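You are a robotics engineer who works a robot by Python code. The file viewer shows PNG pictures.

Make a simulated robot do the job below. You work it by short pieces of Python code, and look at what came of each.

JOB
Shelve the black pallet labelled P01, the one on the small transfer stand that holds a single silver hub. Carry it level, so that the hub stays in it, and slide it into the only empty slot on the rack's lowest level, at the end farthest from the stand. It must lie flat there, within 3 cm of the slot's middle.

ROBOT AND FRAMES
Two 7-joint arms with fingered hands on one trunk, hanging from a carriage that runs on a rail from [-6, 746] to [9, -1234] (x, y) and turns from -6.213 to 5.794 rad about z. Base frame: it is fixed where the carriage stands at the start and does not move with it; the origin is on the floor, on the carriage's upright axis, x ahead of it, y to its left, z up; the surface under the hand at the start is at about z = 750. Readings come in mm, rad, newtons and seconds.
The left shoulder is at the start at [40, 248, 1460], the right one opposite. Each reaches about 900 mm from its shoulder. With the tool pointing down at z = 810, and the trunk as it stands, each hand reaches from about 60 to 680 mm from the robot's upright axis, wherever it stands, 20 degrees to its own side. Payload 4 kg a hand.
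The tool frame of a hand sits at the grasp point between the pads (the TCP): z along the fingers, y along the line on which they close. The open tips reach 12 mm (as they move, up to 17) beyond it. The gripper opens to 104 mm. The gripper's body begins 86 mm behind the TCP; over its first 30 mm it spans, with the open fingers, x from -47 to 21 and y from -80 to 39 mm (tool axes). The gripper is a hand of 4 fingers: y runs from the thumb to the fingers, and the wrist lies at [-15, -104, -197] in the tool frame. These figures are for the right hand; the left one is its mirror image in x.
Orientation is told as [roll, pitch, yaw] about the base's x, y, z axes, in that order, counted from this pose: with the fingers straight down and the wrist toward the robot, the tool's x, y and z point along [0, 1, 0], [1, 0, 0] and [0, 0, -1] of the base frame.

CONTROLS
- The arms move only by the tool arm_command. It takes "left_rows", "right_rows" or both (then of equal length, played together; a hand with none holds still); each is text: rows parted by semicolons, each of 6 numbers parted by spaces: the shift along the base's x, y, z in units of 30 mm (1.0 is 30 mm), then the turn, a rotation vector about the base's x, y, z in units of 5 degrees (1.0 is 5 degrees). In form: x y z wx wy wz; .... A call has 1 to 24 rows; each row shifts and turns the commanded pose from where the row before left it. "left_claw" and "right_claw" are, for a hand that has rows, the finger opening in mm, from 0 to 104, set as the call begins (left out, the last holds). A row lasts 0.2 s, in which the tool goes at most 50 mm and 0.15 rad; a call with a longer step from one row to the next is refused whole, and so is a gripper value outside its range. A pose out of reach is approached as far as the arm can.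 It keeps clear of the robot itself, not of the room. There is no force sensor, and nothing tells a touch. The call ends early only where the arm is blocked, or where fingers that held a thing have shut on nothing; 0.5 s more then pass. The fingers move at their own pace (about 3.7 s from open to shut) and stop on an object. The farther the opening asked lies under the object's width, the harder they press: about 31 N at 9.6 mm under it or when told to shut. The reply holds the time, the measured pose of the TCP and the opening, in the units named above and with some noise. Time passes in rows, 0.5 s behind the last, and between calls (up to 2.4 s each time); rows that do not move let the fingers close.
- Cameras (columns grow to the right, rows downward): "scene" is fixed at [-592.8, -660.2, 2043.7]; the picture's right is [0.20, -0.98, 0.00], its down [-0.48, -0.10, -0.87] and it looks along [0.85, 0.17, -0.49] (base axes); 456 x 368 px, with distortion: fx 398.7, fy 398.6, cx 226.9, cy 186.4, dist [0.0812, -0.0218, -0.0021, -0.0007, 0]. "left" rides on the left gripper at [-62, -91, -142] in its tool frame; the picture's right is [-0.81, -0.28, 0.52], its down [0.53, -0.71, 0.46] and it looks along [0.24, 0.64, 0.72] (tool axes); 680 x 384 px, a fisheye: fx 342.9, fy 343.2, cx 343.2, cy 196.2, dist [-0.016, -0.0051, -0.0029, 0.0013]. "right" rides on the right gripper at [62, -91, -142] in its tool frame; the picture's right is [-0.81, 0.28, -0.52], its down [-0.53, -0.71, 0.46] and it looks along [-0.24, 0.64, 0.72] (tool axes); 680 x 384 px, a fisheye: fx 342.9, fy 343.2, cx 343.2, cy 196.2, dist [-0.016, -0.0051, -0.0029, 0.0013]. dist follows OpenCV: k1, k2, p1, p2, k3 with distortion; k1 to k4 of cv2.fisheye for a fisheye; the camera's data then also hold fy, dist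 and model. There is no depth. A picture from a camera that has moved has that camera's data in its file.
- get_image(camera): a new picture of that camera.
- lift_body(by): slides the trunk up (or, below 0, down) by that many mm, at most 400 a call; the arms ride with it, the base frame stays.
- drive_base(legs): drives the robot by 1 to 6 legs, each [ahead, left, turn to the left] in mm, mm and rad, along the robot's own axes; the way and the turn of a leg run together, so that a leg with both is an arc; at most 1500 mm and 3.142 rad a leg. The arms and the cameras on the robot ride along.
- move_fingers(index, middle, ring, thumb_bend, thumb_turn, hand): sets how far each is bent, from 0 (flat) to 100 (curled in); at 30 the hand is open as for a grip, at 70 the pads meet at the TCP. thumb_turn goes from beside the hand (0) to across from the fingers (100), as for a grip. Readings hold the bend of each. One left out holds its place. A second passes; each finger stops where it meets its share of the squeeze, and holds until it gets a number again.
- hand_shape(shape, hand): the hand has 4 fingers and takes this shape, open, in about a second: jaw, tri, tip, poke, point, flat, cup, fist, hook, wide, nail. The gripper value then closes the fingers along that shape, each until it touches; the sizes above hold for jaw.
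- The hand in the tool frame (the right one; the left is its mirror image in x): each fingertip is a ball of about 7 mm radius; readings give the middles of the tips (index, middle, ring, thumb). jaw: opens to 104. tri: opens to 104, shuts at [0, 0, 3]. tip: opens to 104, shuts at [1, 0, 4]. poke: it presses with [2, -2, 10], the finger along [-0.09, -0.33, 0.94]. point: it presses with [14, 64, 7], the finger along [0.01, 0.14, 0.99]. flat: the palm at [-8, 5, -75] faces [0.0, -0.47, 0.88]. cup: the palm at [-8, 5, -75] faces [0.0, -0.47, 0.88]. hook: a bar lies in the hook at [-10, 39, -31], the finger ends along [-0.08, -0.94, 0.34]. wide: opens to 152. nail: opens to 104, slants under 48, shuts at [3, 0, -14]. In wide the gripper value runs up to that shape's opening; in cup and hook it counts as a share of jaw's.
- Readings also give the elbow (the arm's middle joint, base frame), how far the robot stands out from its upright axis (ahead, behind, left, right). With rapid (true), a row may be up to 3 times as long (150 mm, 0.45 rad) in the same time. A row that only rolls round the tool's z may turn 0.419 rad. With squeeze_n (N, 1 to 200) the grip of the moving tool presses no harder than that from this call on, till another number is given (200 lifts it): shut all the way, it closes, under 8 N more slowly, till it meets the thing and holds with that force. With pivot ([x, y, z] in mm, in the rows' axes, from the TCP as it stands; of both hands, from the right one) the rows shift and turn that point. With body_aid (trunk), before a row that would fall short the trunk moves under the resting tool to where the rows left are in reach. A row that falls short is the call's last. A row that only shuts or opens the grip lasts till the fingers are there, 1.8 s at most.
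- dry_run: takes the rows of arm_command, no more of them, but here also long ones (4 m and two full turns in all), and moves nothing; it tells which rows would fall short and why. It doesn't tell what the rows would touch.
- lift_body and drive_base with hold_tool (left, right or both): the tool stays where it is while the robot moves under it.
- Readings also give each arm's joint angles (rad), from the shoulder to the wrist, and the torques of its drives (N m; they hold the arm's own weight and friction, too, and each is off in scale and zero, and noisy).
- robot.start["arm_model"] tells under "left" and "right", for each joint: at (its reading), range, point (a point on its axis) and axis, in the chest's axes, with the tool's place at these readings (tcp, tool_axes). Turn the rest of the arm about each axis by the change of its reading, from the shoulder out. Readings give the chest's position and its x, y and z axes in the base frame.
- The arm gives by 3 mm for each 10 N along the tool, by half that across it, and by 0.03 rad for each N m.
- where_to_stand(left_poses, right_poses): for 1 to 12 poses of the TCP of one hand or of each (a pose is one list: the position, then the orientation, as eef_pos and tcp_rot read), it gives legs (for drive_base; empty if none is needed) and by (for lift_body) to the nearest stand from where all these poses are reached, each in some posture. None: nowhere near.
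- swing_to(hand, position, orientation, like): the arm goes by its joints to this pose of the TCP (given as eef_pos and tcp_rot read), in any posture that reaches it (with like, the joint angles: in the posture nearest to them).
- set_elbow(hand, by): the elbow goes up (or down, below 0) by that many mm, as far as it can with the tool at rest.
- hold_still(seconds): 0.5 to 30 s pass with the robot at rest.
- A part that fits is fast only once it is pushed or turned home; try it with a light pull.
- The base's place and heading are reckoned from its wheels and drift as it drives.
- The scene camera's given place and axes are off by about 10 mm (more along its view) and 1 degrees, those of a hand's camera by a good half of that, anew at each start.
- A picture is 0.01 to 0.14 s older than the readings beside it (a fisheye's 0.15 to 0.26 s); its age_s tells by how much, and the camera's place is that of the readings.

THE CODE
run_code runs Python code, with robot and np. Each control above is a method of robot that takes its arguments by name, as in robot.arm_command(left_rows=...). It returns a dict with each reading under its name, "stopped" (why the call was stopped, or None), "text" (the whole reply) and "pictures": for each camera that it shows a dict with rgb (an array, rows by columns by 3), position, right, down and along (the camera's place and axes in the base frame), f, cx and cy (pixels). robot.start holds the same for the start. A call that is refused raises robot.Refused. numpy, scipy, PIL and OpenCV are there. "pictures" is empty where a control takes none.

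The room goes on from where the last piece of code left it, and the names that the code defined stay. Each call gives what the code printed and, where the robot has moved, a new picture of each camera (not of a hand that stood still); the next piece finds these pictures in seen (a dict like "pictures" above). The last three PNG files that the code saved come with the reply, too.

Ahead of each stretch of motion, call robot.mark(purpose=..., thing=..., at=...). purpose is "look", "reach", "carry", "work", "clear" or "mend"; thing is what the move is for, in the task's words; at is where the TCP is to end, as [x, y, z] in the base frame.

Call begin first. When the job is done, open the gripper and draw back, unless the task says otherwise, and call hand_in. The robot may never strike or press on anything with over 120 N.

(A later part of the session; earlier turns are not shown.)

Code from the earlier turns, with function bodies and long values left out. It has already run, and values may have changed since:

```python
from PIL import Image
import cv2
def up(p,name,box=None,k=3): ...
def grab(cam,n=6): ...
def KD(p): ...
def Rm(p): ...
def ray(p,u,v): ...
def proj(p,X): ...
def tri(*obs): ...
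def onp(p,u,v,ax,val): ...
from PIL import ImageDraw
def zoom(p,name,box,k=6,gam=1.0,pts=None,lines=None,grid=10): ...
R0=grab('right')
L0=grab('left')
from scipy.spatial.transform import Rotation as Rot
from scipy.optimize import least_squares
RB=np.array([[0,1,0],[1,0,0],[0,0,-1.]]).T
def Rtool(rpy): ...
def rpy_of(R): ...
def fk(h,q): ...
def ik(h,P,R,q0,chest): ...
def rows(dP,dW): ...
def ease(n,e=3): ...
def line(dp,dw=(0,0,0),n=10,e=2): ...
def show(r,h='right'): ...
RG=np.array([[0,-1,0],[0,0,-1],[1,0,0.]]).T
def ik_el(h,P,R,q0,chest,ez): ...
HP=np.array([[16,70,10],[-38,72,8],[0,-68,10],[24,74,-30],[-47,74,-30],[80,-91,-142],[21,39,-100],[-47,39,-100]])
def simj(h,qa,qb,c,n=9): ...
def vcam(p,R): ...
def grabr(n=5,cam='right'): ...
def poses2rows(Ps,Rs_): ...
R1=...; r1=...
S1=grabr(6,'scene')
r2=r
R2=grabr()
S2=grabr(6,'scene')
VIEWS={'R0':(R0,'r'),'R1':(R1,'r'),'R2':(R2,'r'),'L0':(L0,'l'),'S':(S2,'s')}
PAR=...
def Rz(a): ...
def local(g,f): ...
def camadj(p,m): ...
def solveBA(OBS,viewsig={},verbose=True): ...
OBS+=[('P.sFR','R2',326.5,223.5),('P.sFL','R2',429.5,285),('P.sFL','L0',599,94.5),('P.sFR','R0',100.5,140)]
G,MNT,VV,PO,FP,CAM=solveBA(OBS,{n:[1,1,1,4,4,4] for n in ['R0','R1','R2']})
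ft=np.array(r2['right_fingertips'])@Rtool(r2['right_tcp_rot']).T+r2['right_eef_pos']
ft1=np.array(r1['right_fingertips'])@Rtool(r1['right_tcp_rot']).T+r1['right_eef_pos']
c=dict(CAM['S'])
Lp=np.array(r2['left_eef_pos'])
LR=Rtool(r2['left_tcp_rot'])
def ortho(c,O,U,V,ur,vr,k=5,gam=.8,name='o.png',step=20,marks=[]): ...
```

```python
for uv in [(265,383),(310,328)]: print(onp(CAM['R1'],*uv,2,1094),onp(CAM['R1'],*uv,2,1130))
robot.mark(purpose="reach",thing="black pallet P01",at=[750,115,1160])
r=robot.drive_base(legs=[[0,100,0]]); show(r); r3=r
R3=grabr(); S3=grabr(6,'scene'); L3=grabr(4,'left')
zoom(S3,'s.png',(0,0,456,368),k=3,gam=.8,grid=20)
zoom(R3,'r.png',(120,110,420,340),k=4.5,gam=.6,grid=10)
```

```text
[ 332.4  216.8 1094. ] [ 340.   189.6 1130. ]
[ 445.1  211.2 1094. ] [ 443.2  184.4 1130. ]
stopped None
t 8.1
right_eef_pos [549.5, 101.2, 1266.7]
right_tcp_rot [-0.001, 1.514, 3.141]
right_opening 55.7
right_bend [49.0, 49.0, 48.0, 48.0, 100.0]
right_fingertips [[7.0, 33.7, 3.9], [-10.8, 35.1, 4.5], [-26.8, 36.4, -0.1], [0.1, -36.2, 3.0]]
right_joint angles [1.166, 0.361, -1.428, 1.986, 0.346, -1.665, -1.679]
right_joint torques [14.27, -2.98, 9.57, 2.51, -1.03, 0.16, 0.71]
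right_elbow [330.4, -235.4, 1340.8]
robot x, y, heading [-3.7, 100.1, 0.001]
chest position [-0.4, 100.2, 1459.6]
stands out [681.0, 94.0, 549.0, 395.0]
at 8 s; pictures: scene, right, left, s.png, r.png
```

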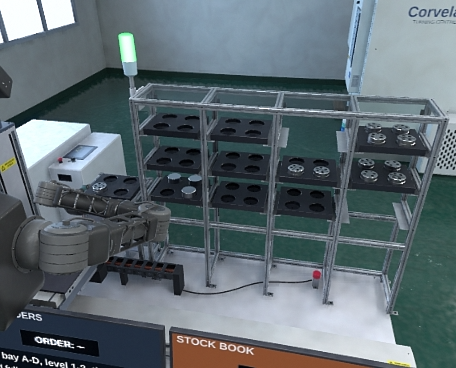

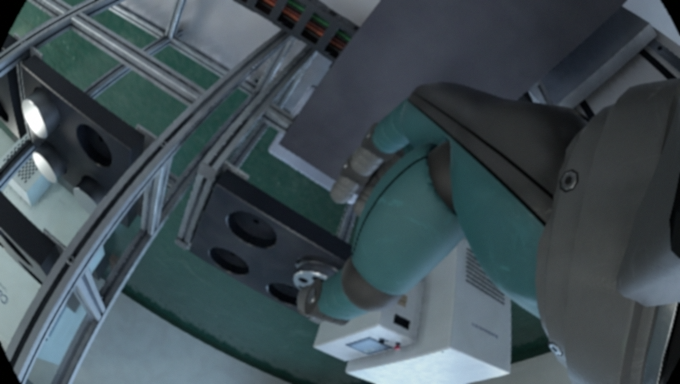

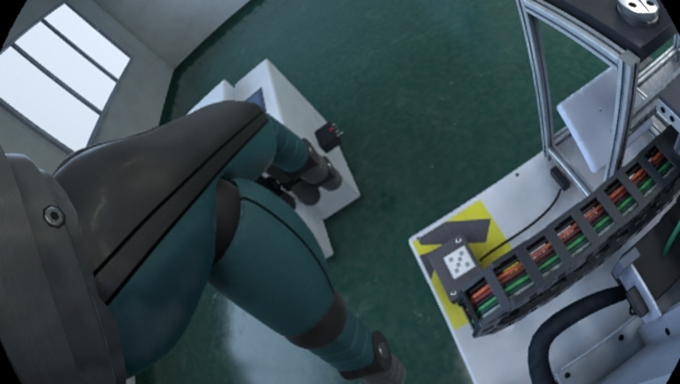

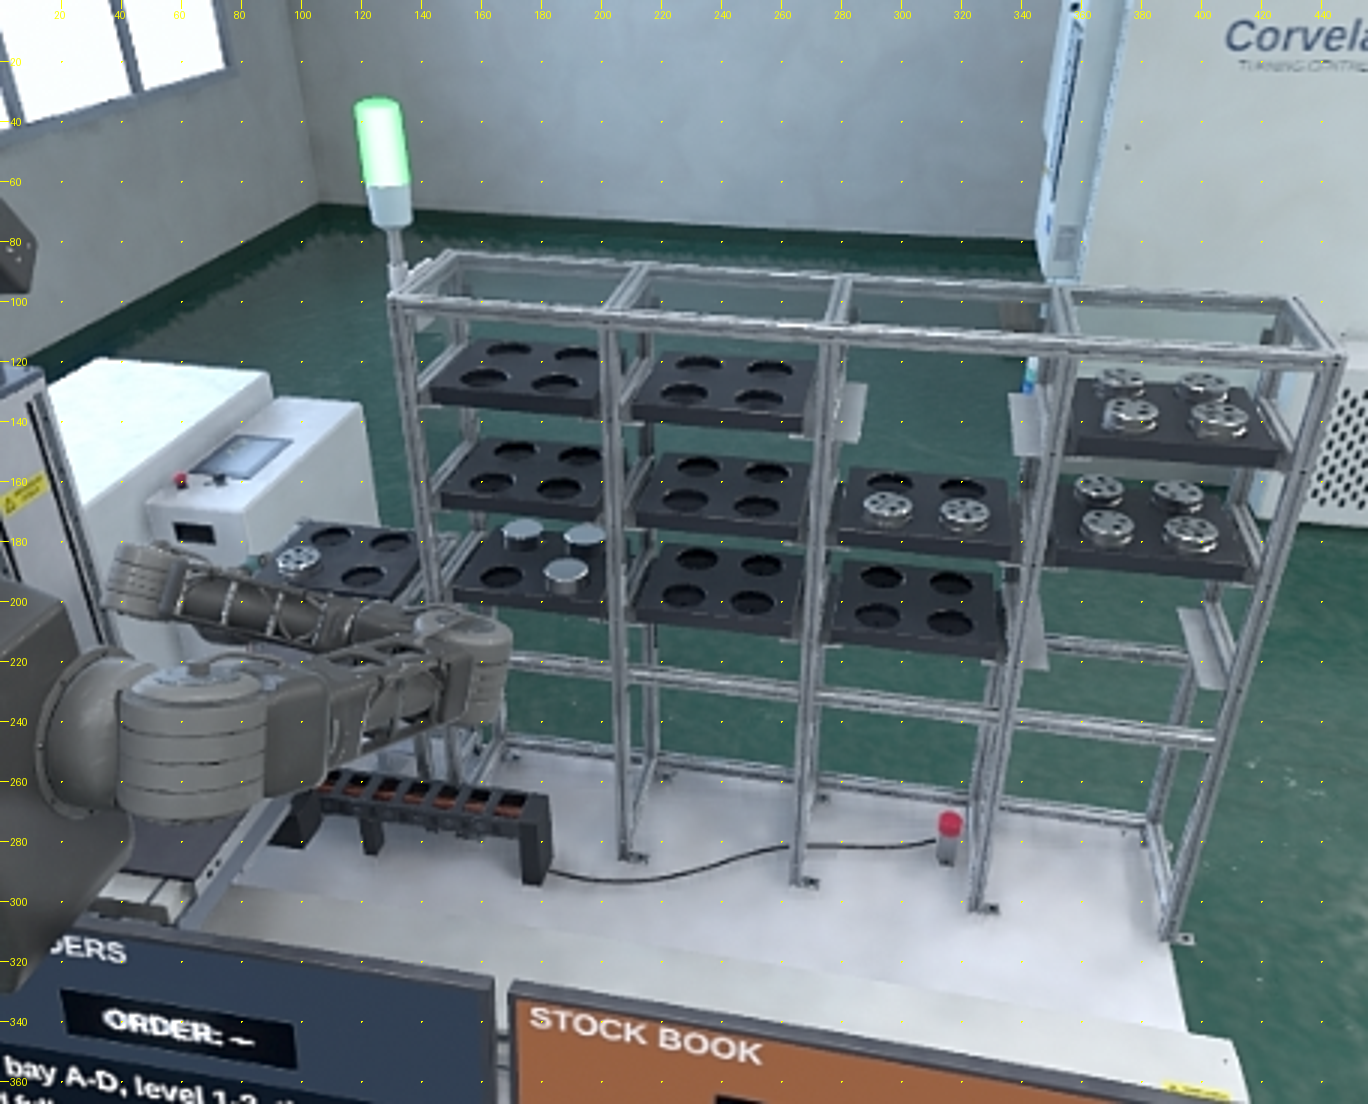

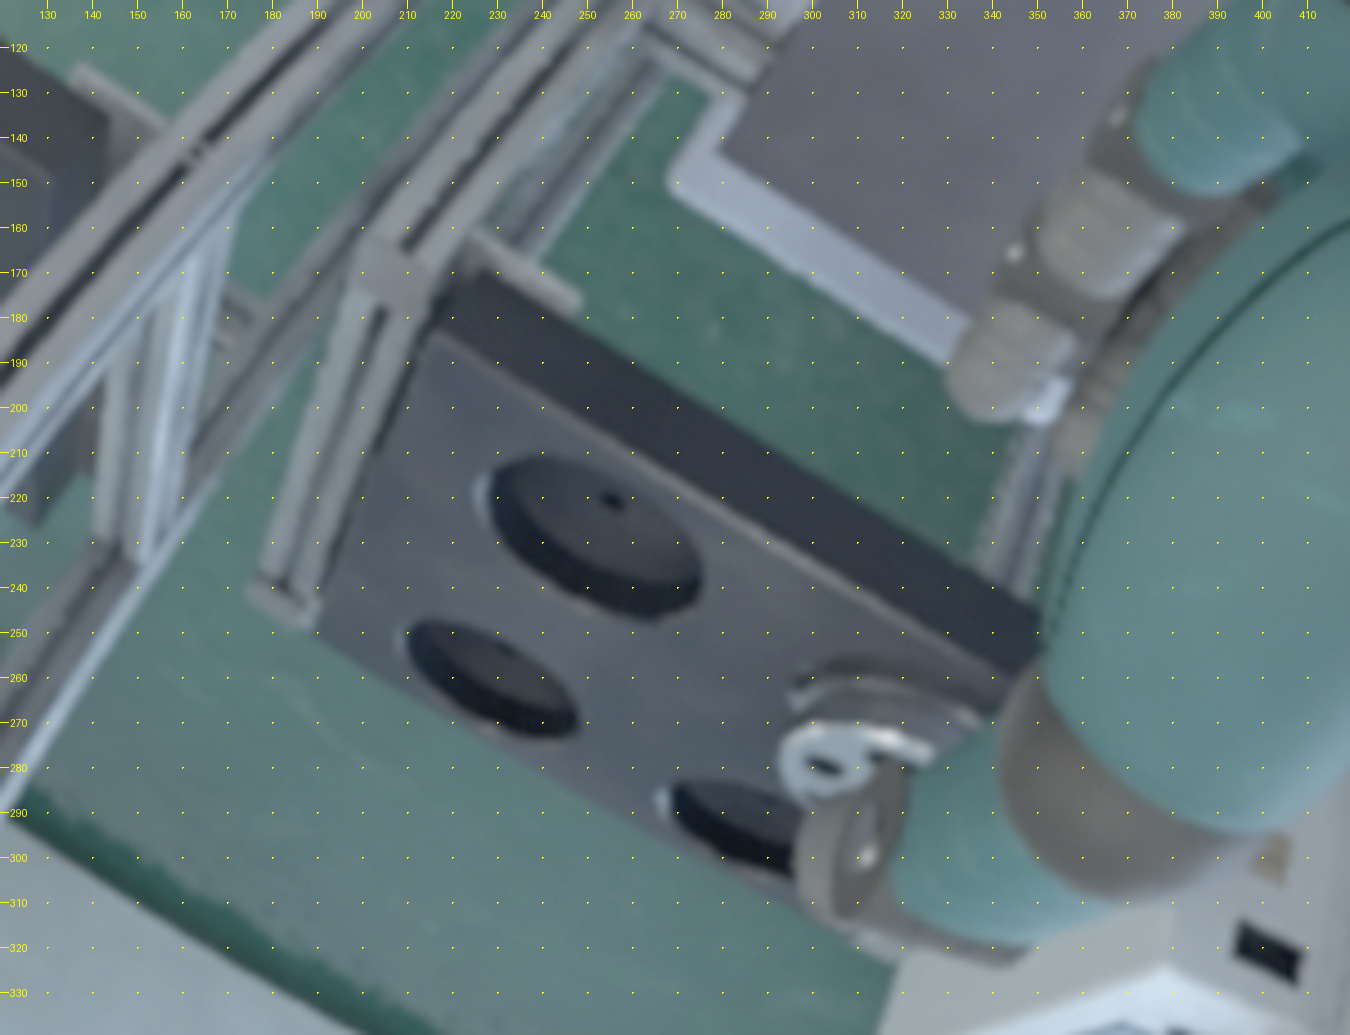

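```python
VIEWS['R3']=(R3,'r')
OBS=[o for o in OBS if o[:2]!=('plL','R0')]
OBS+=[('P.hFR','R3',255.6,220.7),('P.hBR','R3',231.8,253.6),('P.tFR','R3',215,183),('P.tBR','R3',188,250.5),('P.uFR','R3',224.5,168),('P.sFR','R3',246.5,179.5),('hub4','R3',302.7,279.5),('plR','R3',278.3,142.6),('A1.lFL','R3',134.5,127),('estop','R3',397.5,346.3)]
VS={n:[1,1,1,3,3,3] for n in ['R0','R1','R2']}; VS['R3']=[2,2,2,3,3,3]
G,MNT,VV,PO,FP,CAM=solveBA(OBS,VS)
print('mast top',tri((CAM['R1'],66,55),(CAM['S'],14.5,122.5)),'label',tri((CAM['R1'],93,160.5),(CAM['S'],14,157)))
print('plate rear',onp(CAM['S'],65,292,2,1094))
for x in (0,100,200): print([onp(CAM['S'],*uv,0,x) for uv in [(30,308),(164,325),(170,327),(410,365)]])
chs=np.array(r3['chest position']); ql=np.array(r3['left_joint angles']); LP0=np.array(r3['left_eef_pos']); print(LP0)
def arc(n,ang,dr,dz):
    s_=np.r_[0,np.cumsum(ease(n,3))]; sh=chs+[40,248,0]; v=LP0-sh
    return [sh+Rz(ang*t)@(v*[1+dr*t,1+dr*t,1])+[0,0,dz*t] for t in s_],[Rz(1.25*ang*t)@RB for t in s_]
Ps,Rs_=arc(18,np.radians(58),-0.1,110)
q=ql
for P,R in list(zip(Ps,Rs_))[::3]:
    q,e=ik('left',P,R,q,chs); pts=fk('left',q)[2]+chs; H=(HP*[-1,1,1])@R.T+P
    print(P.round(),q.round(2),round(e,1),pts[3].round(),pts[5].round(),H.max(0).round(),H.min(0).round())
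lrw=poses2rows(Ps,Rs_)
print(robot.dry_run(left_rows=lrw)['text'])
```

```text
{'D': (175.156, 1.46), 'W': (203.718, 1.42), 'T': (22.462, 0.4), 'a': (48.875, 0.46), 'b': (45.978, 0.36), 'pd': (12.664, 0.43), 'px': (776.153, 3.02), 'py': (117.959, 1.77), 'pz': (1172.58, 2.76), 'pyaw': (0.012, 0.0), 'rx': (782.259, 3.1), 'ry': (-175.655, 1.36), 'rz': (1195.034, 2.66), 'ryaw': (0.006, 0.0), 'bp': (254.312, 1.77), 'lp': (143.556, 1.03), 'li': (86.778, 0.67), 'lf': (-94.041, 1.29), 'lb': (81.981, 2.3), 'sli': (77.253, 0.73), 'slf': (-89.186, 1.01), 'plz': (1096.96, 3.41)}
{'r': [5.2, 9.0, -3.3, 1.7, -4.9, -1.9], 'l': [-0.1, 2.1, 2.9, 5.6, 2.6, 6.8], 's': [-6.6, -5.2, 5.8, 17.5, 1.3, 0.3]}
{'R0': [-0.1, 0.7, -0.0, 0.4, 5.6, -0.3], 'R1': [0.1, -0.5, -0.4, -1.6, -4.7, 0.7], 'R2': [0.1, 0.6, 0.1, 13.9, -4.3, 2.0], 'L0': [-0.0, 0.0, 0.0, 0.1, 0.1, 0.2], 'S': [-0.0, -0.0, 0.0, 0.1, 0.0, 0.0], 'R3': [0.4, -1.5, 0.8, -3.6, 2.3, -3.1]}
{'A1': [-2.0, -1.3, 0.3], 'A2': [-2.1, 1.2, 0.0], 'A3': [0.9, -0.6, -0.1], 'B1': [0.1, 0.7, 0.1], 'B2': [0.0, -0.7, 0.1], 'B3': [1.4, 0.7, -0.0], 'C1': [0.2, -0.4, -0.1], 'C2': [-0.6, 0.6, 0.0], 'C3': [0.0, -0.0, 0.0], 'D1': [0.0, -0.0, -0.0], 'D2': [0.9, -0.7, 0.3], 'D3': [0.4, 0.6, 0.7]}
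{'bil': [731.8, -222.5, 1216.3], 'bil2': [828.9, -130.5, 1216.2], 'box': [770.8, 534.8, 777.6], 'estop': [1760.1, 1076.6, 716.5], 'foot': [691.1, -328.6, 749.7], 'hub1': [742.0, 170.8, 1193.4], 'hub2': [725.3, 179.4, 1193.3], 'hub3': [712.4, 155.9, 1193.6], 'hub4': [729.6, 147.0, 1193.4], 'mc1': [2286.4, 849.8, 714.3], 'mc2': [1579.2, 1869.9, 691.5], 'plL': [667.3, 188.8, 1096.9], 'plR': [669.7, 46.4, 1097.1], 'scr': [681.3, -49.2, 1319.3]}
rms 0.6198814375381222 [(('D1.lFR', 'S'), [2.5, -1.4])]
mast top (array([ 458.1,  240.1, 1568.3]), [1.7, 1.7]) label (array([ 416.2,  243.2, 1469.5]), [2.9, 2.9])
plate rear [ 234.4   44.7 1094. ]
[array([   0. ,  -48.4, 1293.3]), array([   0. , -385.8, 1307.1]), array([   0. , -399.8, 1303.7]), array([   0. , -907. , 1318.4])]
[array([ 100. ,   54.6, 1165.1]), array([ 100. , -340.4, 1181.2]), array([ 100. , -356.8, 1177.3]), array([ 100. , -950.4, 1194.5])]
[array([ 200. ,  157.5, 1036.9]), array([ 200. , -295. , 1055.4]), array([ 200. , -313.8, 1050.8]), array([ 200. , -993.9, 1070.6])]
[ 603.5  554.1 1287.2]
[ 604.  554. 1287.] [ 0.64  0.78 -0.05  1.62  0.77 -1.57  0.08] 0.0 [ 204.  574. 1291.] [ 499.  569. 1485.] [ 678.  601. 1429.] [ 512.  474. 1277.]
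[ 574.  607. 1298.] [ 0.56  0.85  0.06  1.65  0.77 -1.59  0.12] 0.0 [ 179.  593. 1295.] [ 469.  609. 1496.] [ 651.  663. 1440.] [ 494.  517. 1288.]
[ 502.  702. 1320.] [ 0.37  0.91  0.38  1.71  0.72 -1.68  0.16] 0.0 [ 135.  612. 1293.] [ 399.  678. 1518.] [ 579.  773. 1462.] [ 439.  594. 1310.]
[ 413.  779. 1342.] [ 0.22  0.91  0.7   1.76  0.61 -1.8   0.16] 0.0 [ 102.  617. 1286.] [ 320.  729. 1540.] [ 487.  861. 1484.] [ 358.  661. 1332.]
[ 313.  835. 1364.] [ 0.12  0.9   1.    1.8   0.48 -1.93  0.13] 0.0 [  78.  618. 1281.] [ 235.  763. 1562.] [ 379.  922. 1506.] [ 270.  714. 1354.]
[ 206.  869. 1386.] [-0.07  0.92  1.3   1.83  0.43 -2.01  0.15] 0.0 [  35.  625. 1287.] [ 149.  780. 1583.] [ 259.  955. 1528.] [ 178.  752. 1376.]
[ 151.  877. 1397.] [-0.34  0.94  1.53  1.84  0.52 -2.01  0.26] 0.0 [ -15.  628. 1301.] [ 106.  782. 1594.] [ 200.  962. 1539.] [ 118.  766. 1387.]
every row is in reach
left fingertips at the last pose, as now bent (base frame): [[174.0, 931.0, 1394.0], [158.0, 937.0, 1393.0], [142.0, 943.0, 1397.0], [133.0, 821.0, 1395.0]]
at 8 s; pictures: scene
```

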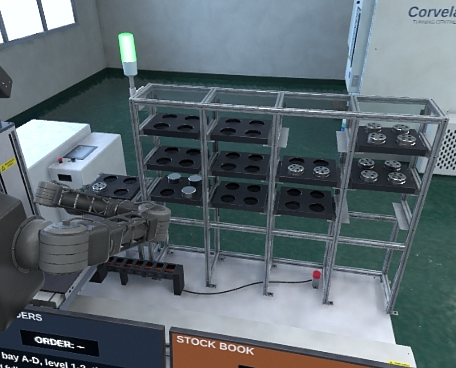

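```python
R3b=grabr()
def shift(a,b,box):
    A=cv2.cvtColor(a['rgb'],cv2.COLOR_RGB2GRAY).astype(np.float32);B=cv2.cvtColor(b['rgb'],cv2.COLOR_RGB2GRAY).astype(np.float32)
    x0,y0,x1,y1=box; w=np.eye(2,3,dtype=np.float32); w[:,2]=[x0,y0]
    _,w=cv2.findTransformECC(A[y0:y1,x0:x1],B,w,cv2.MOTION_TRANSLATION); return w[:,2]-[x0,y0]
print(shift(R3,R3b,(190,160,290,280)),shift(R3,R3b,(340,325,480,375)),R3['position'],R3b['position'])
RLf=Rz(np.radians(76))@Rot.from_euler('y',-30,degrees=True).as_matrix()@RB
sh=chs+[40,248,0]; W0=fk('left',ql)[2][5]+chs; W1=sh+[110,525,160]; wt=np.array([15,-104,-197.])
n=18; s_=np.r_[0,np.cumsum(ease(n,3))]
v0=W0-sh;v1=W1-sh;a0,a1=np.arctan2(v0[1],v0[0]),np.arctan2(v1[1],v1[0]);h0,h1=np.hypot(*v0[:2]),np.hypot(*v1[:2])
Rs_=[Rz(np.radians(76*t))@Rot.from_euler('y',-30*t,degrees=True).as_matrix()@RB for t in s_]
Ps=[sh+[(h0+(h1-h0)*t)*np.cos(a0+(a1-a0)*t),(h0+(h1-h0)*t)*np.sin(a0+(a1-a0)*t),v0[2]+(v1[2]-v0[2])*t]-R@wt for t,R in zip(s_,Rs_)]
q=ql
for P,R in list(zip(Ps,Rs_))[::3]:
    q,e=ik('left',P,R,q,chs); pts=fk('left',q)[2]+chs; H=(HP*[-1,1,1])@R.T+P
    print(P.round(),q.round(2),round(e,1),pts[3].round(),pts[5].round(),H.max(0).round(),H.min(0).round())
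lrw=poses2rows(Ps,Rs_)
def cur(r): return np.array(r['right_eef_pos']),Rtool(r['right_tcp_rot'])
def bez(pts,n,e=3):
    from scipy.special import comb
    pts=np.array(pts,float);k=len(pts)-1;t=np.linspace(0,1,400)[:,None]
    C=sum(comb(k,i)*t**i*(1-t)**(k-i)*pts[i] for i in range(k+1)); L=np.r_[0,np.cumsum(np.linalg.norm(np.diff(C,axis=0),axis=1))]
    s=np.r_[0,np.cumsum(ease(n,e))]; return np.array([np.interp(s*L[-1],L,C[:,j]) for j in range(3)]).T,s
def path(P,R,pts,R1_,n,e=3):
    C,s=bez([P]+list(pts),n,e); w=Rot.from_matrix(R1_@R.T).as_rotvec()
    return rows(np.diff(C,axis=0),np.outer(np.diff(s),w))
P,R=cur(r3); RGp=Rz(0.01)@RG
rrw=path(P,R,[(590,114,1172),(655,114,1168)],RGp,n)
print(robot.dry_run(left_rows=lrw,right_rows=rrw)['text'])
```

```text
[0.02232361 0.05168152] [ 0.0267334  -0.00674438] [ 412.6   37.1 1364.6] [ 412.6   37.1 1364.6]
[ 604.  555. 1288.] [ 0.64  0.78 -0.05  1.62  0.77 -1.57  0.07] 0.0 [ 204.  574. 1292.] [ 499.  570. 1486.] [ 678.  602. 1430.] [ 513.  475. 1278.]
[ 595.  612. 1307.] [ 0.61  0.84  0.04  1.61  0.75 -1.54  0.11] 0.0 [ 189.  590. 1299.] [ 479.  612. 1499.] [ 670.  668. 1444.] [ 508.  520. 1294.]
[ 557.  729. 1347.] [ 0.52  0.94  0.25  1.57  0.68 -1.49  0.15] 0.0 [ 158.  614. 1312.] [ 428.  691. 1526.] [ 629.  799. 1473.] [ 485.  612. 1327.]
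[ 491.  842. 1389.] [ 0.41  1.    0.51  1.53  0.56 -1.46  0.16] 0.0 [ 130.  629. 1321.] [ 362.  760. 1553.] [ 556.  918. 1503.] [ 441.  702. 1362.]
[ 397.  942. 1433.] [ 0.34  1.04  0.77  1.48  0.39 -1.43  0.13] 0.0 [ 109.  639. 1329.] [ 284.  816. 1579.] [ 451. 1021. 1540.] [ 359.  785. 1399.]
[ 277. 1022. 1478.] [ 0.3   1.09  1.03  1.42  0.2  -1.39  0.07] 0.0 [  93.  648. 1342.] [ 196.  858. 1606.] [ 319. 1099. 1585.] [ 230.  857. 1438.]
[ 210. 1053. 1501.] [ 0.29  1.12  1.15  1.39  0.1  -1.35  0.04] 0.0 [  85.  653. 1351.] [ 149.  873. 1620.] [ 251. 1126. 1607.] [ 160.  888. 1458.]
every row is in reach
left fingertips at the last pose, as now bent (base frame): [[227.0, 1102.0, 1527.0], [211.0, 1107.0, 1526.0], [194.0, 1110.0, 1530.0], [197.0, 1004.0, 1469.0]]
right fingertips at the last pose, as now bent (base frame): [[659.0, 107.0, 1133.0], [658.0, 124.0, 1132.0], [654.0, 140.0, 1131.0], [657.0, 113.0, 1203.0]]
at 8 s; pictures: scene
```

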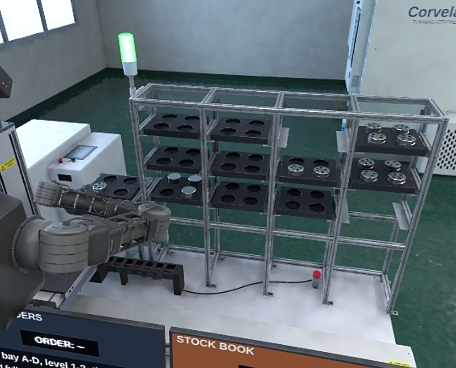

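```python
Ps2=[p+np.array([-15,0,5])*t for p,t in zip(Ps,s_)]
lrw=poses2rows(Ps2,Rs_)
rrw=path(P,R,[(590,114,1175),(655,114,1171)],RGp,n)
robot.mark(purpose="reach",thing="black pallet P01",at=[750,115,1161])
r=robot.arm_command(left_rows=lrw,right_rows=rrw); show(r); r4=r
print(r['left_eef_pos'],r['left_elbow'],r['left_joint angles'])
```

```text
Traceback (most recent call last):
  File "code23", line 6, in <module>
    r=robot.arm_command(left_rows=lrw,right_rows=rrw); show(r); r4=r
Refused: row 13 steps farther than a row can; nothing moved
at 8 s; pictures: scene
```

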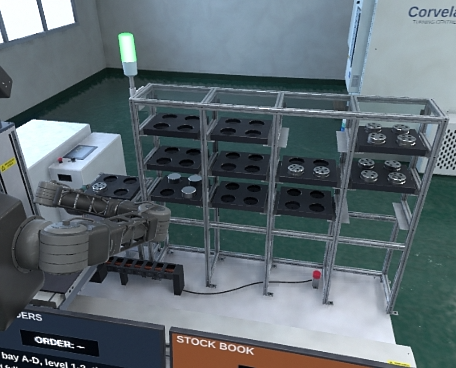

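```python
R4=grabr(); S4=grabr(6,'scene')
def box_lines(c,yaw,g,R=None):
    M=Rz(yaw) if R is None else R
    f=lambda n:np.array(c)+M@np.array(local(g,n))
    return [(f(a),f(b)) for a,b in [('tFL','tFR'),('tFR','tBR'),('tBR','tBL'),('tBL','tFL'),('uFL','uFR'),('tFR','uFR'),('tFL','uFL')]],[f(n) for n in ('hFR','hBR','hBL')]
c4=camadj(R4,MNT['r']+VV['R3'])
ln,pp=box_lines([G['px'],G['py'],G['pz']],G['pyaw'],G)
zoom(c4,'r.png',(60,140,420,384),k=3.8,gam=.6,grid=10,lines=ln,pts=pp+[FP['plR'],FP['hub4']])
zoom(c4,'r2.png',(60,60,420,384),k=3.8,gam=.6,grid=10)
```

```text
at 8 s; pictures: r.png, r2.png
```

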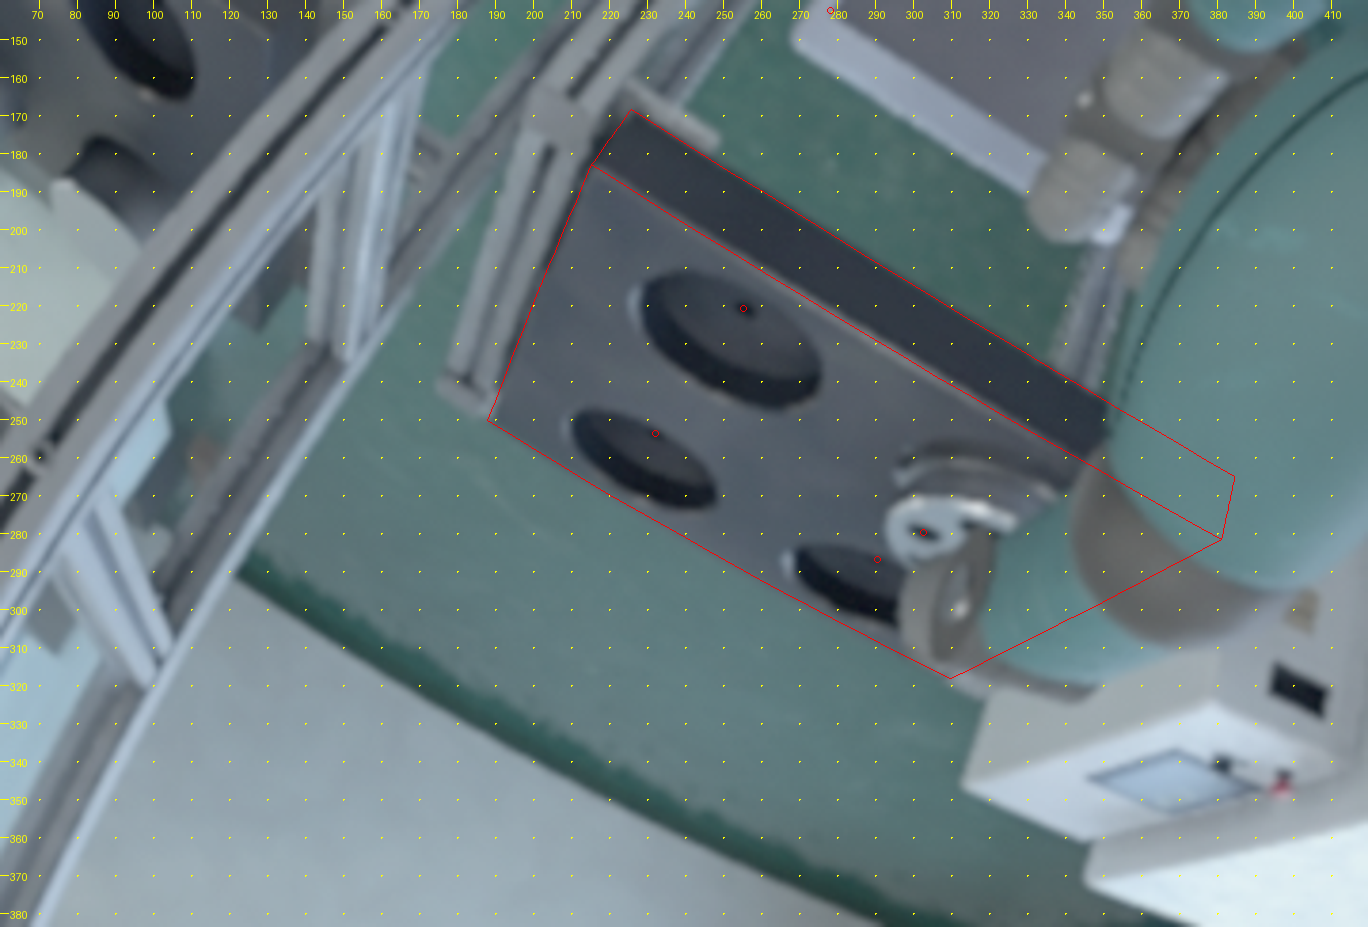

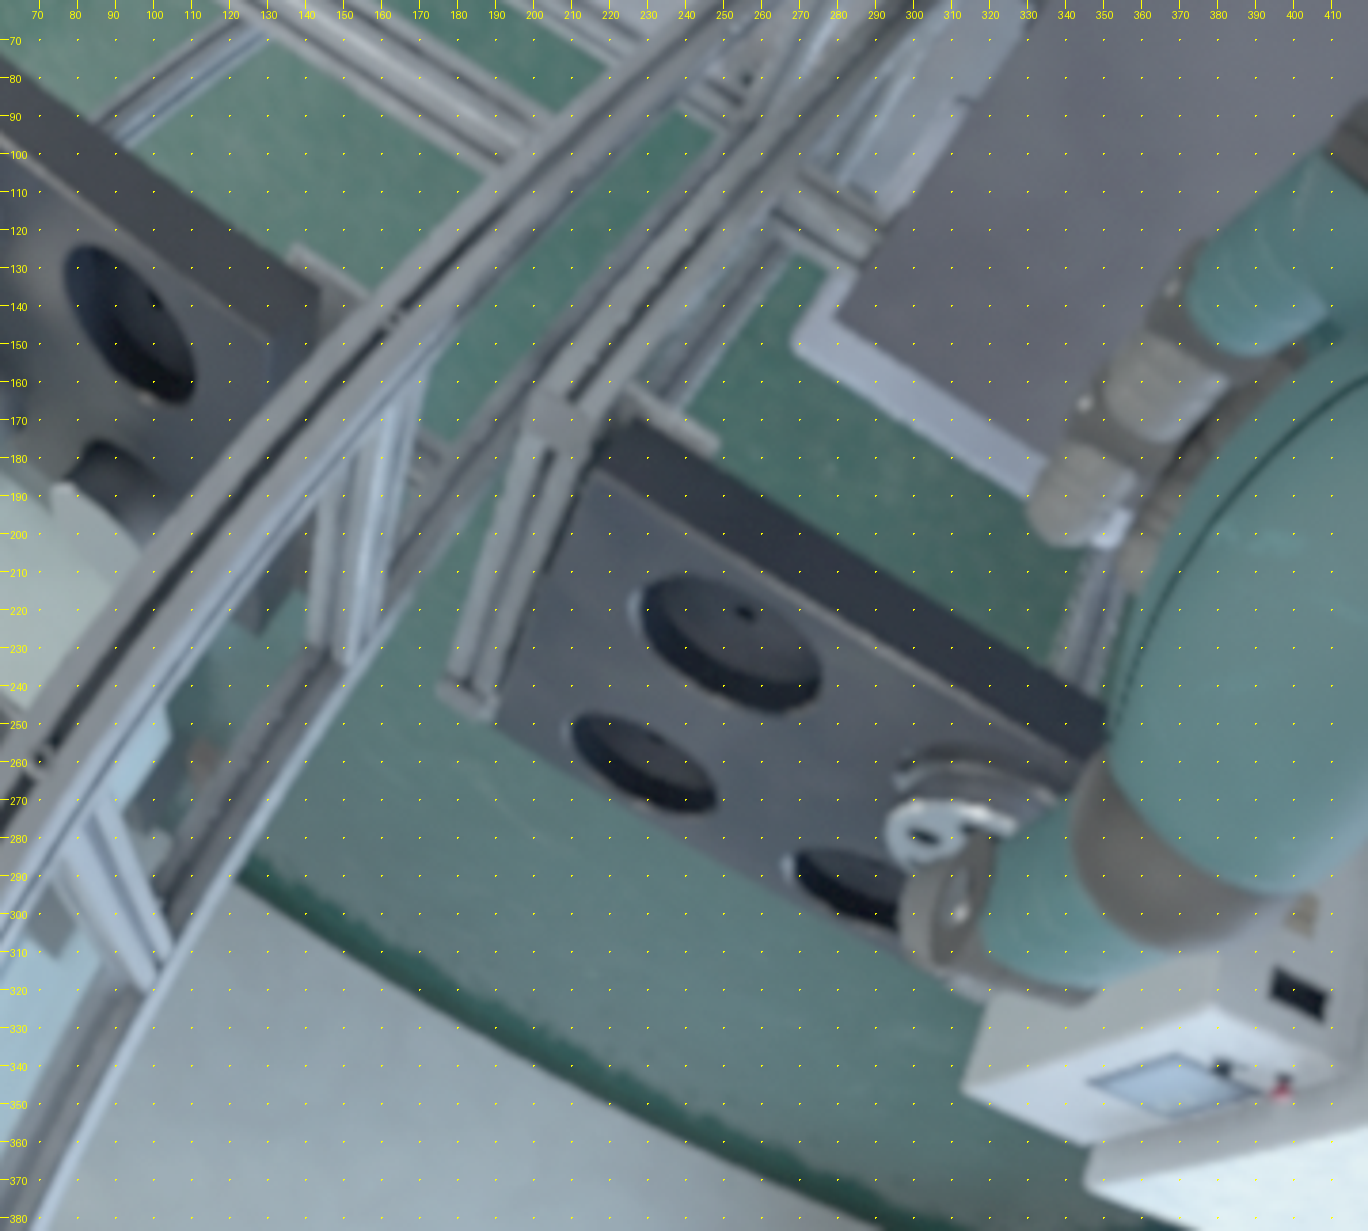

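```python
n=21; s_=np.r_[0,np.cumsum(ease(n,3))]
Rs_=[Rz(np.radians(76*t))@Rot.from_euler('y',-30*t,degrees=True).as_matrix()@RB for t in s_]
Ps=[sh+[(h0+(h1-h0)*t)*np.cos(a0+(a1-a0)*t)-15*t,(h0+(h1-h0)*t)*np.sin(a0+(a1-a0)*t),v0[2]+(v1[2]-v0[2]+5)*t]-R_@wt for t,R_ in zip(s_,Rs_)]
lrw=poses2rows(Ps,Rs_)
P,R=cur(r3)
rrw=path(P,R,[(590,114,1175),(655,114,1171)],RGp,n)
r=robot.arm_command(left_rows=lrw,right_rows=rrw); show(r); r4=r
print(r['left_eef_pos'],r['left_elbow'],r['left_joint angles'])
```

```text
stopped None
t 12.7
right_eef_pos [655.0, 113.6, 1169.6]
right_tcp_rot [-0.987, 1.569, 2.16]
right_opening 55.7
right_bend [49.0, 49.0, 48.0, 48.0, 100.0]
right_fingertips [[7.0, 33.7, 3.9], [-10.8, 35.1, 4.5], [-26.8, 36.4, -0.1], [0.1, -36.2, 3.0]]
right_joint angles [1.105, 0.251, -1.513, 1.513, 0.204, -1.272, -1.688]
right_joint torques [15.72, -2.41, 9.06, 2.63, -0.9, -0.06, 0.55]
right_elbow [325.2, -196.2, 1316.8]
robot x, y, heading [-3.7, 100.5, 0.001]
chest position [-0.3, 100.6, 1459.3]
stands out [670.0, 94.0, 1019.0, 364.0]
[194.2, 1050.9, 1506.0] [69.4, 654.0, 1354.6] [0.202, 1.134, 1.223, 1.398, 0.14, -1.361, 0.035]
at 13 s; pictures: scene, right, left
```

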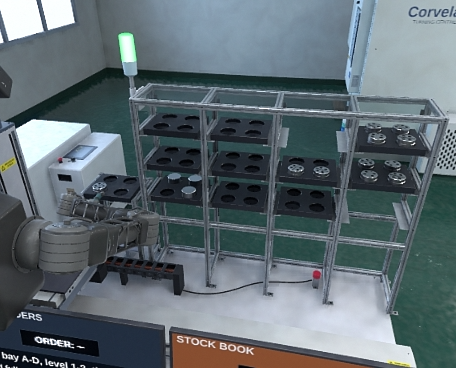

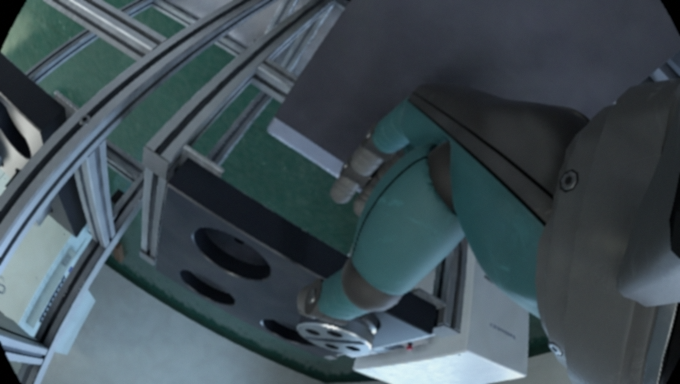

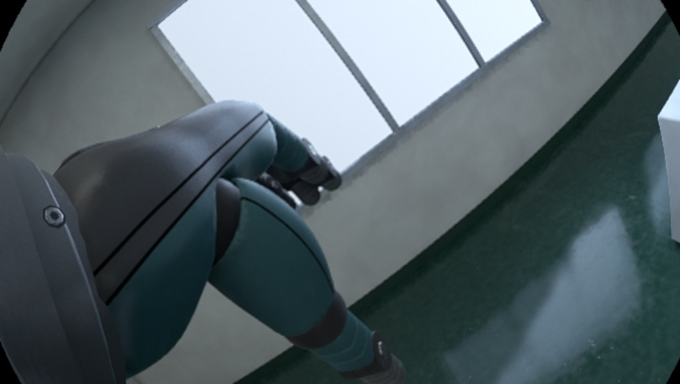

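```python
R4=grabr(); S4=grabr(6,'scene')
c4=camadj(R4,MNT['r']+VV['R3'])
ln,pp=box_lines([G['px'],G['py'],G['pz']],G['pyaw'],G)
zoom(c4,'r.png',(120,100,470,384),k=3.9,gam=.6,grid=10,lines=ln,pts=pp+[FP['plR']]+[FP['hub%d'%i] for i in (1,2,3,4)])
zoom(c4,'r2.png',(130,105,300,315),k=6,gam=.55,grid=10)
zoom(c4,'r3.png',(280,260,470,384),k=7,gam=.55,grid=10)
```

```text
at 13 s; pictures: r.png, r2.png, r3.png
```

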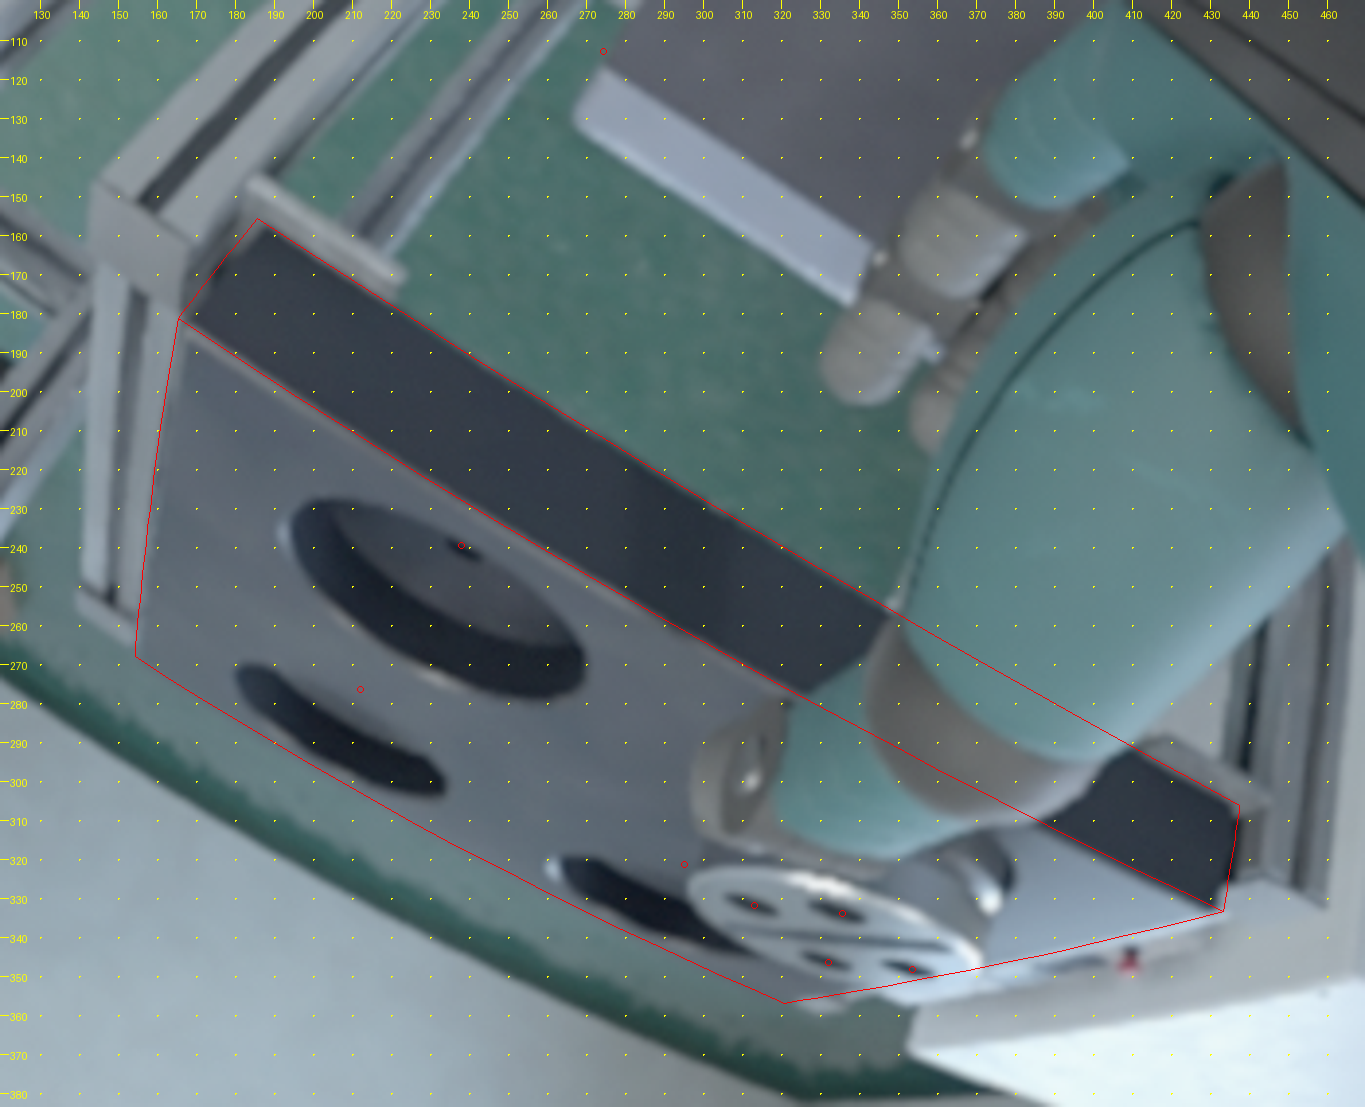

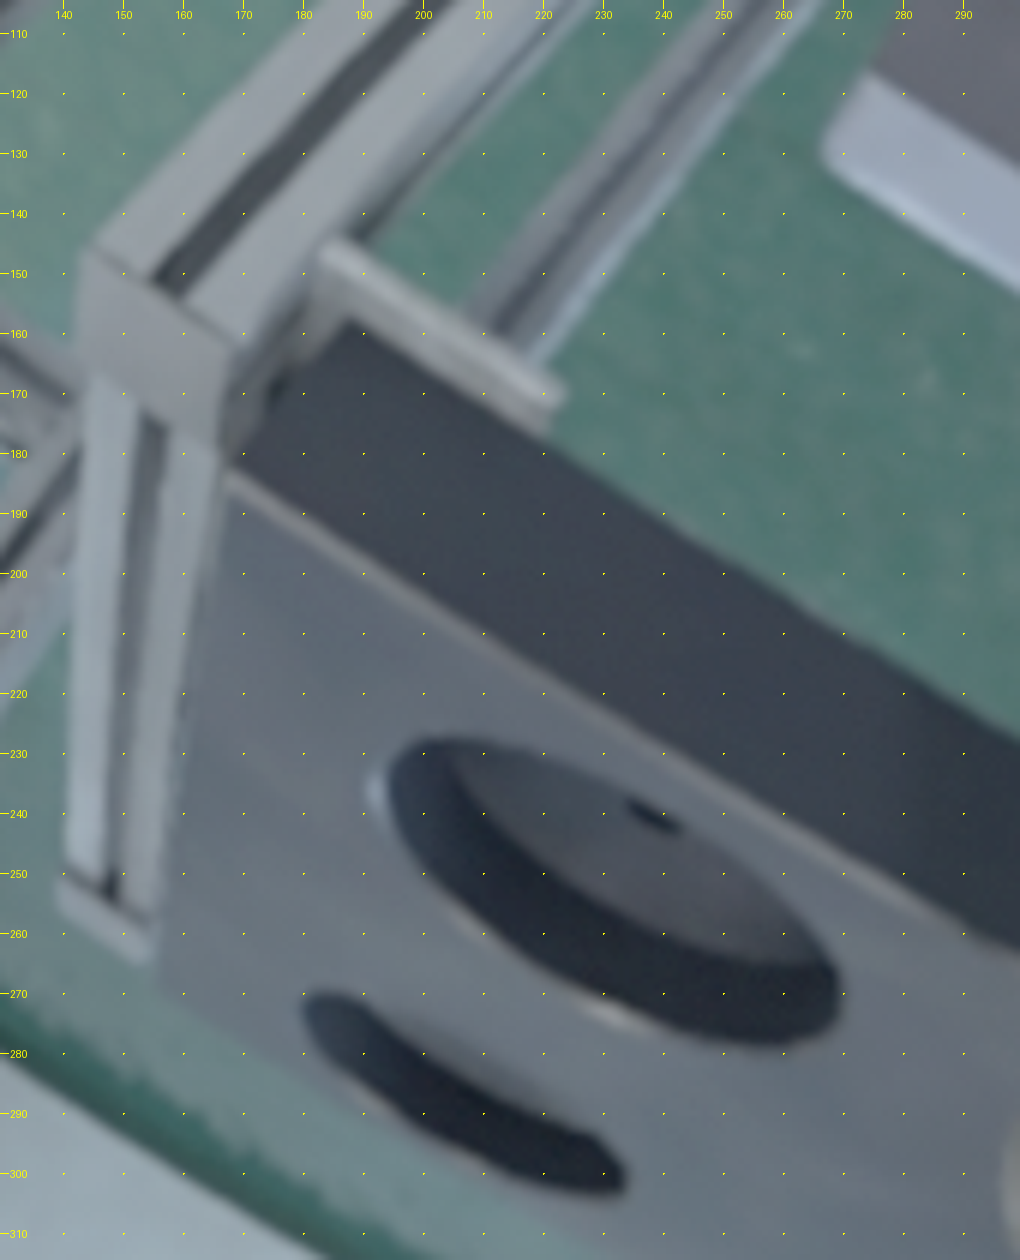

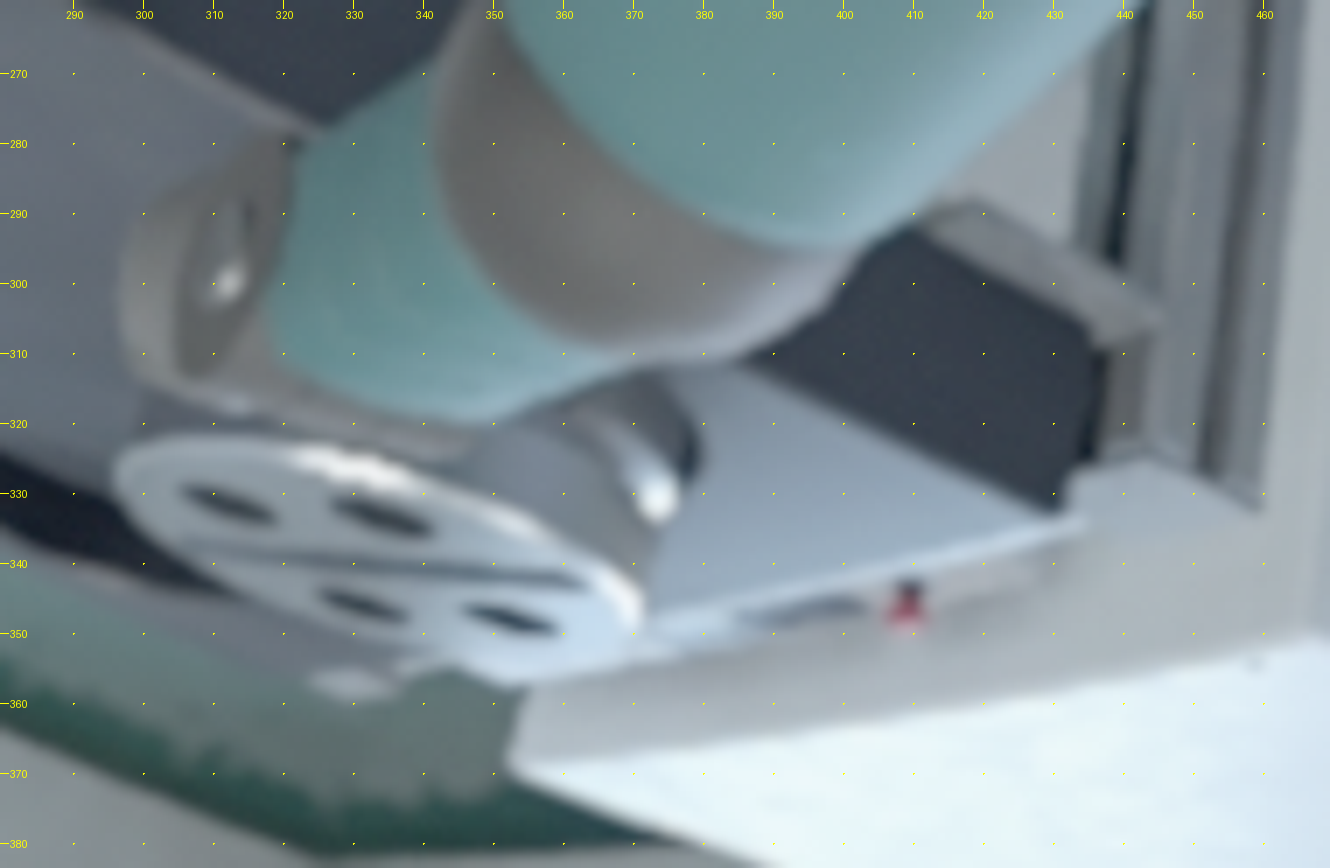

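```python
VIEWS['R4']=(R4,'r')
OBS+=[('P.hFR','R4',238.3,240.6),('P.tFR','R4',166,183),('P.tBR','R4',155.7,269.5),('P.uFR','R4',187.3,157),('P.uFL','R4',437.5,307.5),('P.tFL','R4',433,334),('P.sFR','R4',222,173),('hub4','R4',312,331.5),('hub3','R4',334,333.5),('hub1','R4',331.5,346.2),('hub2','R4',352.3,348),('plR','R4',273.7,116.3),('estop','R4',408.7,346.7),('A1.hFL','R3',100,138.3)]
VS['R4']=[2,2,2,3,3,3]; VS['R2']=[2,2,2,10,10,10]; VS['R0']=[1,1,1,5,5,5]; VS['R1']=[1,1,1,5,5,5]
G,MNT,VV,PO,FP,CAM=solveBA(OBS,VS)
P,R=cur(r4)
ft=np.array(r4['right_fingertips'])@R.T+P
cm=camadj(R4,MNT['r']); print(proj(cm,ft))
def to_rob(X,ctrue,cm): return cm['position']+Rm(cm).T@(Rm(ctrue)@(np.array(X)-ctrue['position']))
for X in ([G['px'],G['py'],G['pz']],[G['px']-G['D']/2,G['py'],G['pz']],FP['plR']): print(to_rob(X,CAM['R4'],cm))
print(Rot.from_matrix(R@RG.T).as_rotvec())
```

```text
{'D': (175.855, 1.36), 'W': (203.92, 1.33), 'T': (22.709, 0.34), 'a': (49.023, 0.44), 'b': (46.061, 0.34), 'pd': (12.786, 0.38), 'px': (777.451, 2.76), 'py': (119.178, 1.66), 'pz': (1172.948, 2.53), 'pyaw': (0.015, 0.0), 'rx': (784.295, 2.95), 'ry': (-174.852, 1.43), 'rz': (1195.003, 2.52), 'ryaw': (0.007, 0.0), 'bp': (254.625, 1.65), 'lp': (143.654, 0.96), 'li': (86.864, 0.64), 'lf': (-94.075, 1.24), 'lb': (82.694, 2.27), 'sli': (77.195, 0.67), 'slf': (-90.166, 0.94), 'plz': (1097.687, 3.13)}
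{'r': [5.4, 8.3, -2.4, -1.1, -2.7, -1.5], 'l': [-0.5, 3.3, 2.7, 5.3, 4.5, 11.3], 's': [-6.0, -3.8, 5.6, 16.0, 1.9, 0.6]}
{'R0': [0.0, 0.5, 0.0, 1.0, 4.5, 0.1], 'R1': [0.1, -0.3, -0.3, -0.3, -7.1, 2.1], 'R2': [-0.0, 1.5, 0.4, 19.3, -6.0, 3.3], 'L0': [-0.0, 0.0, 0.0, 0.1, 0.1, 0.2], 'S': [-0.0, -0.0, 0.0, 0.1, 0.0, 0.0], 'R3': [0.5, -0.0, 1.6, 0.2, 1.3, -1.9], 'R4': [0.0, -0.6, -1.2, -1.8, -0.7, 0.4]}
{'A1': [-1.8, -1.2, 0.4], 'A2': [-2.1, 1.2, 0.1], 'A3': [1.0, -0.5, -0.1], 'B1': [0.1, 0.7, 0.1], 'B2': [0.0, -0.6, 0.1], 'B3': [1.4, 0.8, 0.0], 'C1': [0.2, -0.3, -0.1], 'C2': [-0.6, 0.6, 0.1], 'C3': [-0.0, -0.0, -0.0], 'D1': [-0.0, -0.0, -0.0], 'D2': [0.9, -0.7, 0.3], 'D3': [0.3, 0.6, 0.6]}
{'bil': [733.7, -221.7, 1216.3], 'bil2': [831.0, -129.5, 1216.4], 'box': [770.8, 535.5, 778.9], 'estop': [1769.3, 1083.6, 714.8], 'foot': [693.8, -327.8, 748.9], 'hub1': [743.2, 171.6, 1193.4], 'hub2': [726.5, 180.0, 1193.3], 'hub3': [713.8, 156.1, 1193.6], 'hub4': [731.0, 147.5, 1193.4], 'mc1': [2280.4, 848.0, 721.2], 'mc2': [1584.2, 1878.5, 691.1], 'plL': [667.9, 189.7, 1097.6], 'plR': [671.4, 47.0, 1097.8], 'scr': [683.0, -48.3, 1319.1]}
rms 0.7053656165162456 [(('D1.lFR', 'S'), [2.6, -1.4]), (('P.sFL', 'R2'), [2.7, 0.3]), (('P.sFL', 'L0'), [3.1, -0.0]), (('P.sFR', 'R4'), [-2.3, 4.9])]
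[[340.99196422 193.92591018]
 [365.04794726 208.45876554]
 [390.42149239 217.24950748]
 [313.33982177 305.13753777]]
[ 778.78257832  119.75650666 1173.12605263]
[ 690.8501832   119.78366532 1172.98183125]
[ 672.8895232    47.67468605 1097.77526146]
[0.00149613 0.00099418 0.00540734]
at 13 s; pictures: none, as the robot has not moved
```

```python
RGp=Rz(0.014)@RG
r=robot.arm_command(right_rows=path(P,R,[(715,116.5,1169),(735,117,1163),(752,117,1163)],RGp,10,3)); show(r); r5a=r
if r['stopped'] is None and abs(r['right_eef_pos'][0]-752)<4:
    r=robot.arm_command(right_rows='0 0 0 0 0 0',right_claw=0); show(r); r5=r
```

```text
stopped None
t 15.1
right_eef_pos [750.3, 117.7, 1164.0]
right_tcp_rot [-0.875, 1.571, 2.282]
right_opening 55.7
right_bend [49.0, 49.0, 48.0, 48.0, 100.0]
right_fingertips [[7.0, 33.7, 3.9], [-10.8, 35.1, 4.5], [-26.8, 36.4, -0.1], [0.1, -36.2, 3.0]]
right_joint angles [1.159, 0.079, -1.477, 1.052, 0.29, -1.004, -1.831]
right_joint torques [18.64, -4.28, 8.42, 1.66, -0.83, 0.29, 0.79]
right_elbow [337.7, -142.5, 1331.3]
robot x, y, heading [-3.7, 100.6, 0.001]
chest position [-0.3, 100.6, 1459.3]
stands out [767.0, 94.0, 1019.0, 316.0]
stopped None
t 17.6
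right_eef_pos [751.7, 118.0, 1162.3]
right_tcp_rot [0.332, 1.567, -2.796]
right_opening 16.7
right_bend [63.0, 63.0, 63.0, 62.0, 100.0]
right_fingertips [[6.9, 15.5, 4.0], [-8.9, 16.7, 3.5], [-27.3, 17.1, 0.2], [0.3, -17.0, 3.3]]
right_joint angles [1.159, 0.079, -1.477, 1.051, 0.291, -1.004, -1.834]
right_joint torques [21.27, -2.81, 8.97, 2.25, -1.39, 0.06, 0.79]
right_elbow [338.5, -141.9, 1331.7]
robot x, y, heading [-3.7, 100.6, 0.001]
chest position [-0.4, 100.7, 1459.2]
stands out [767.0, 94.0, 1019.0, 315.0]
at 18 s; pictures: scene, right
```

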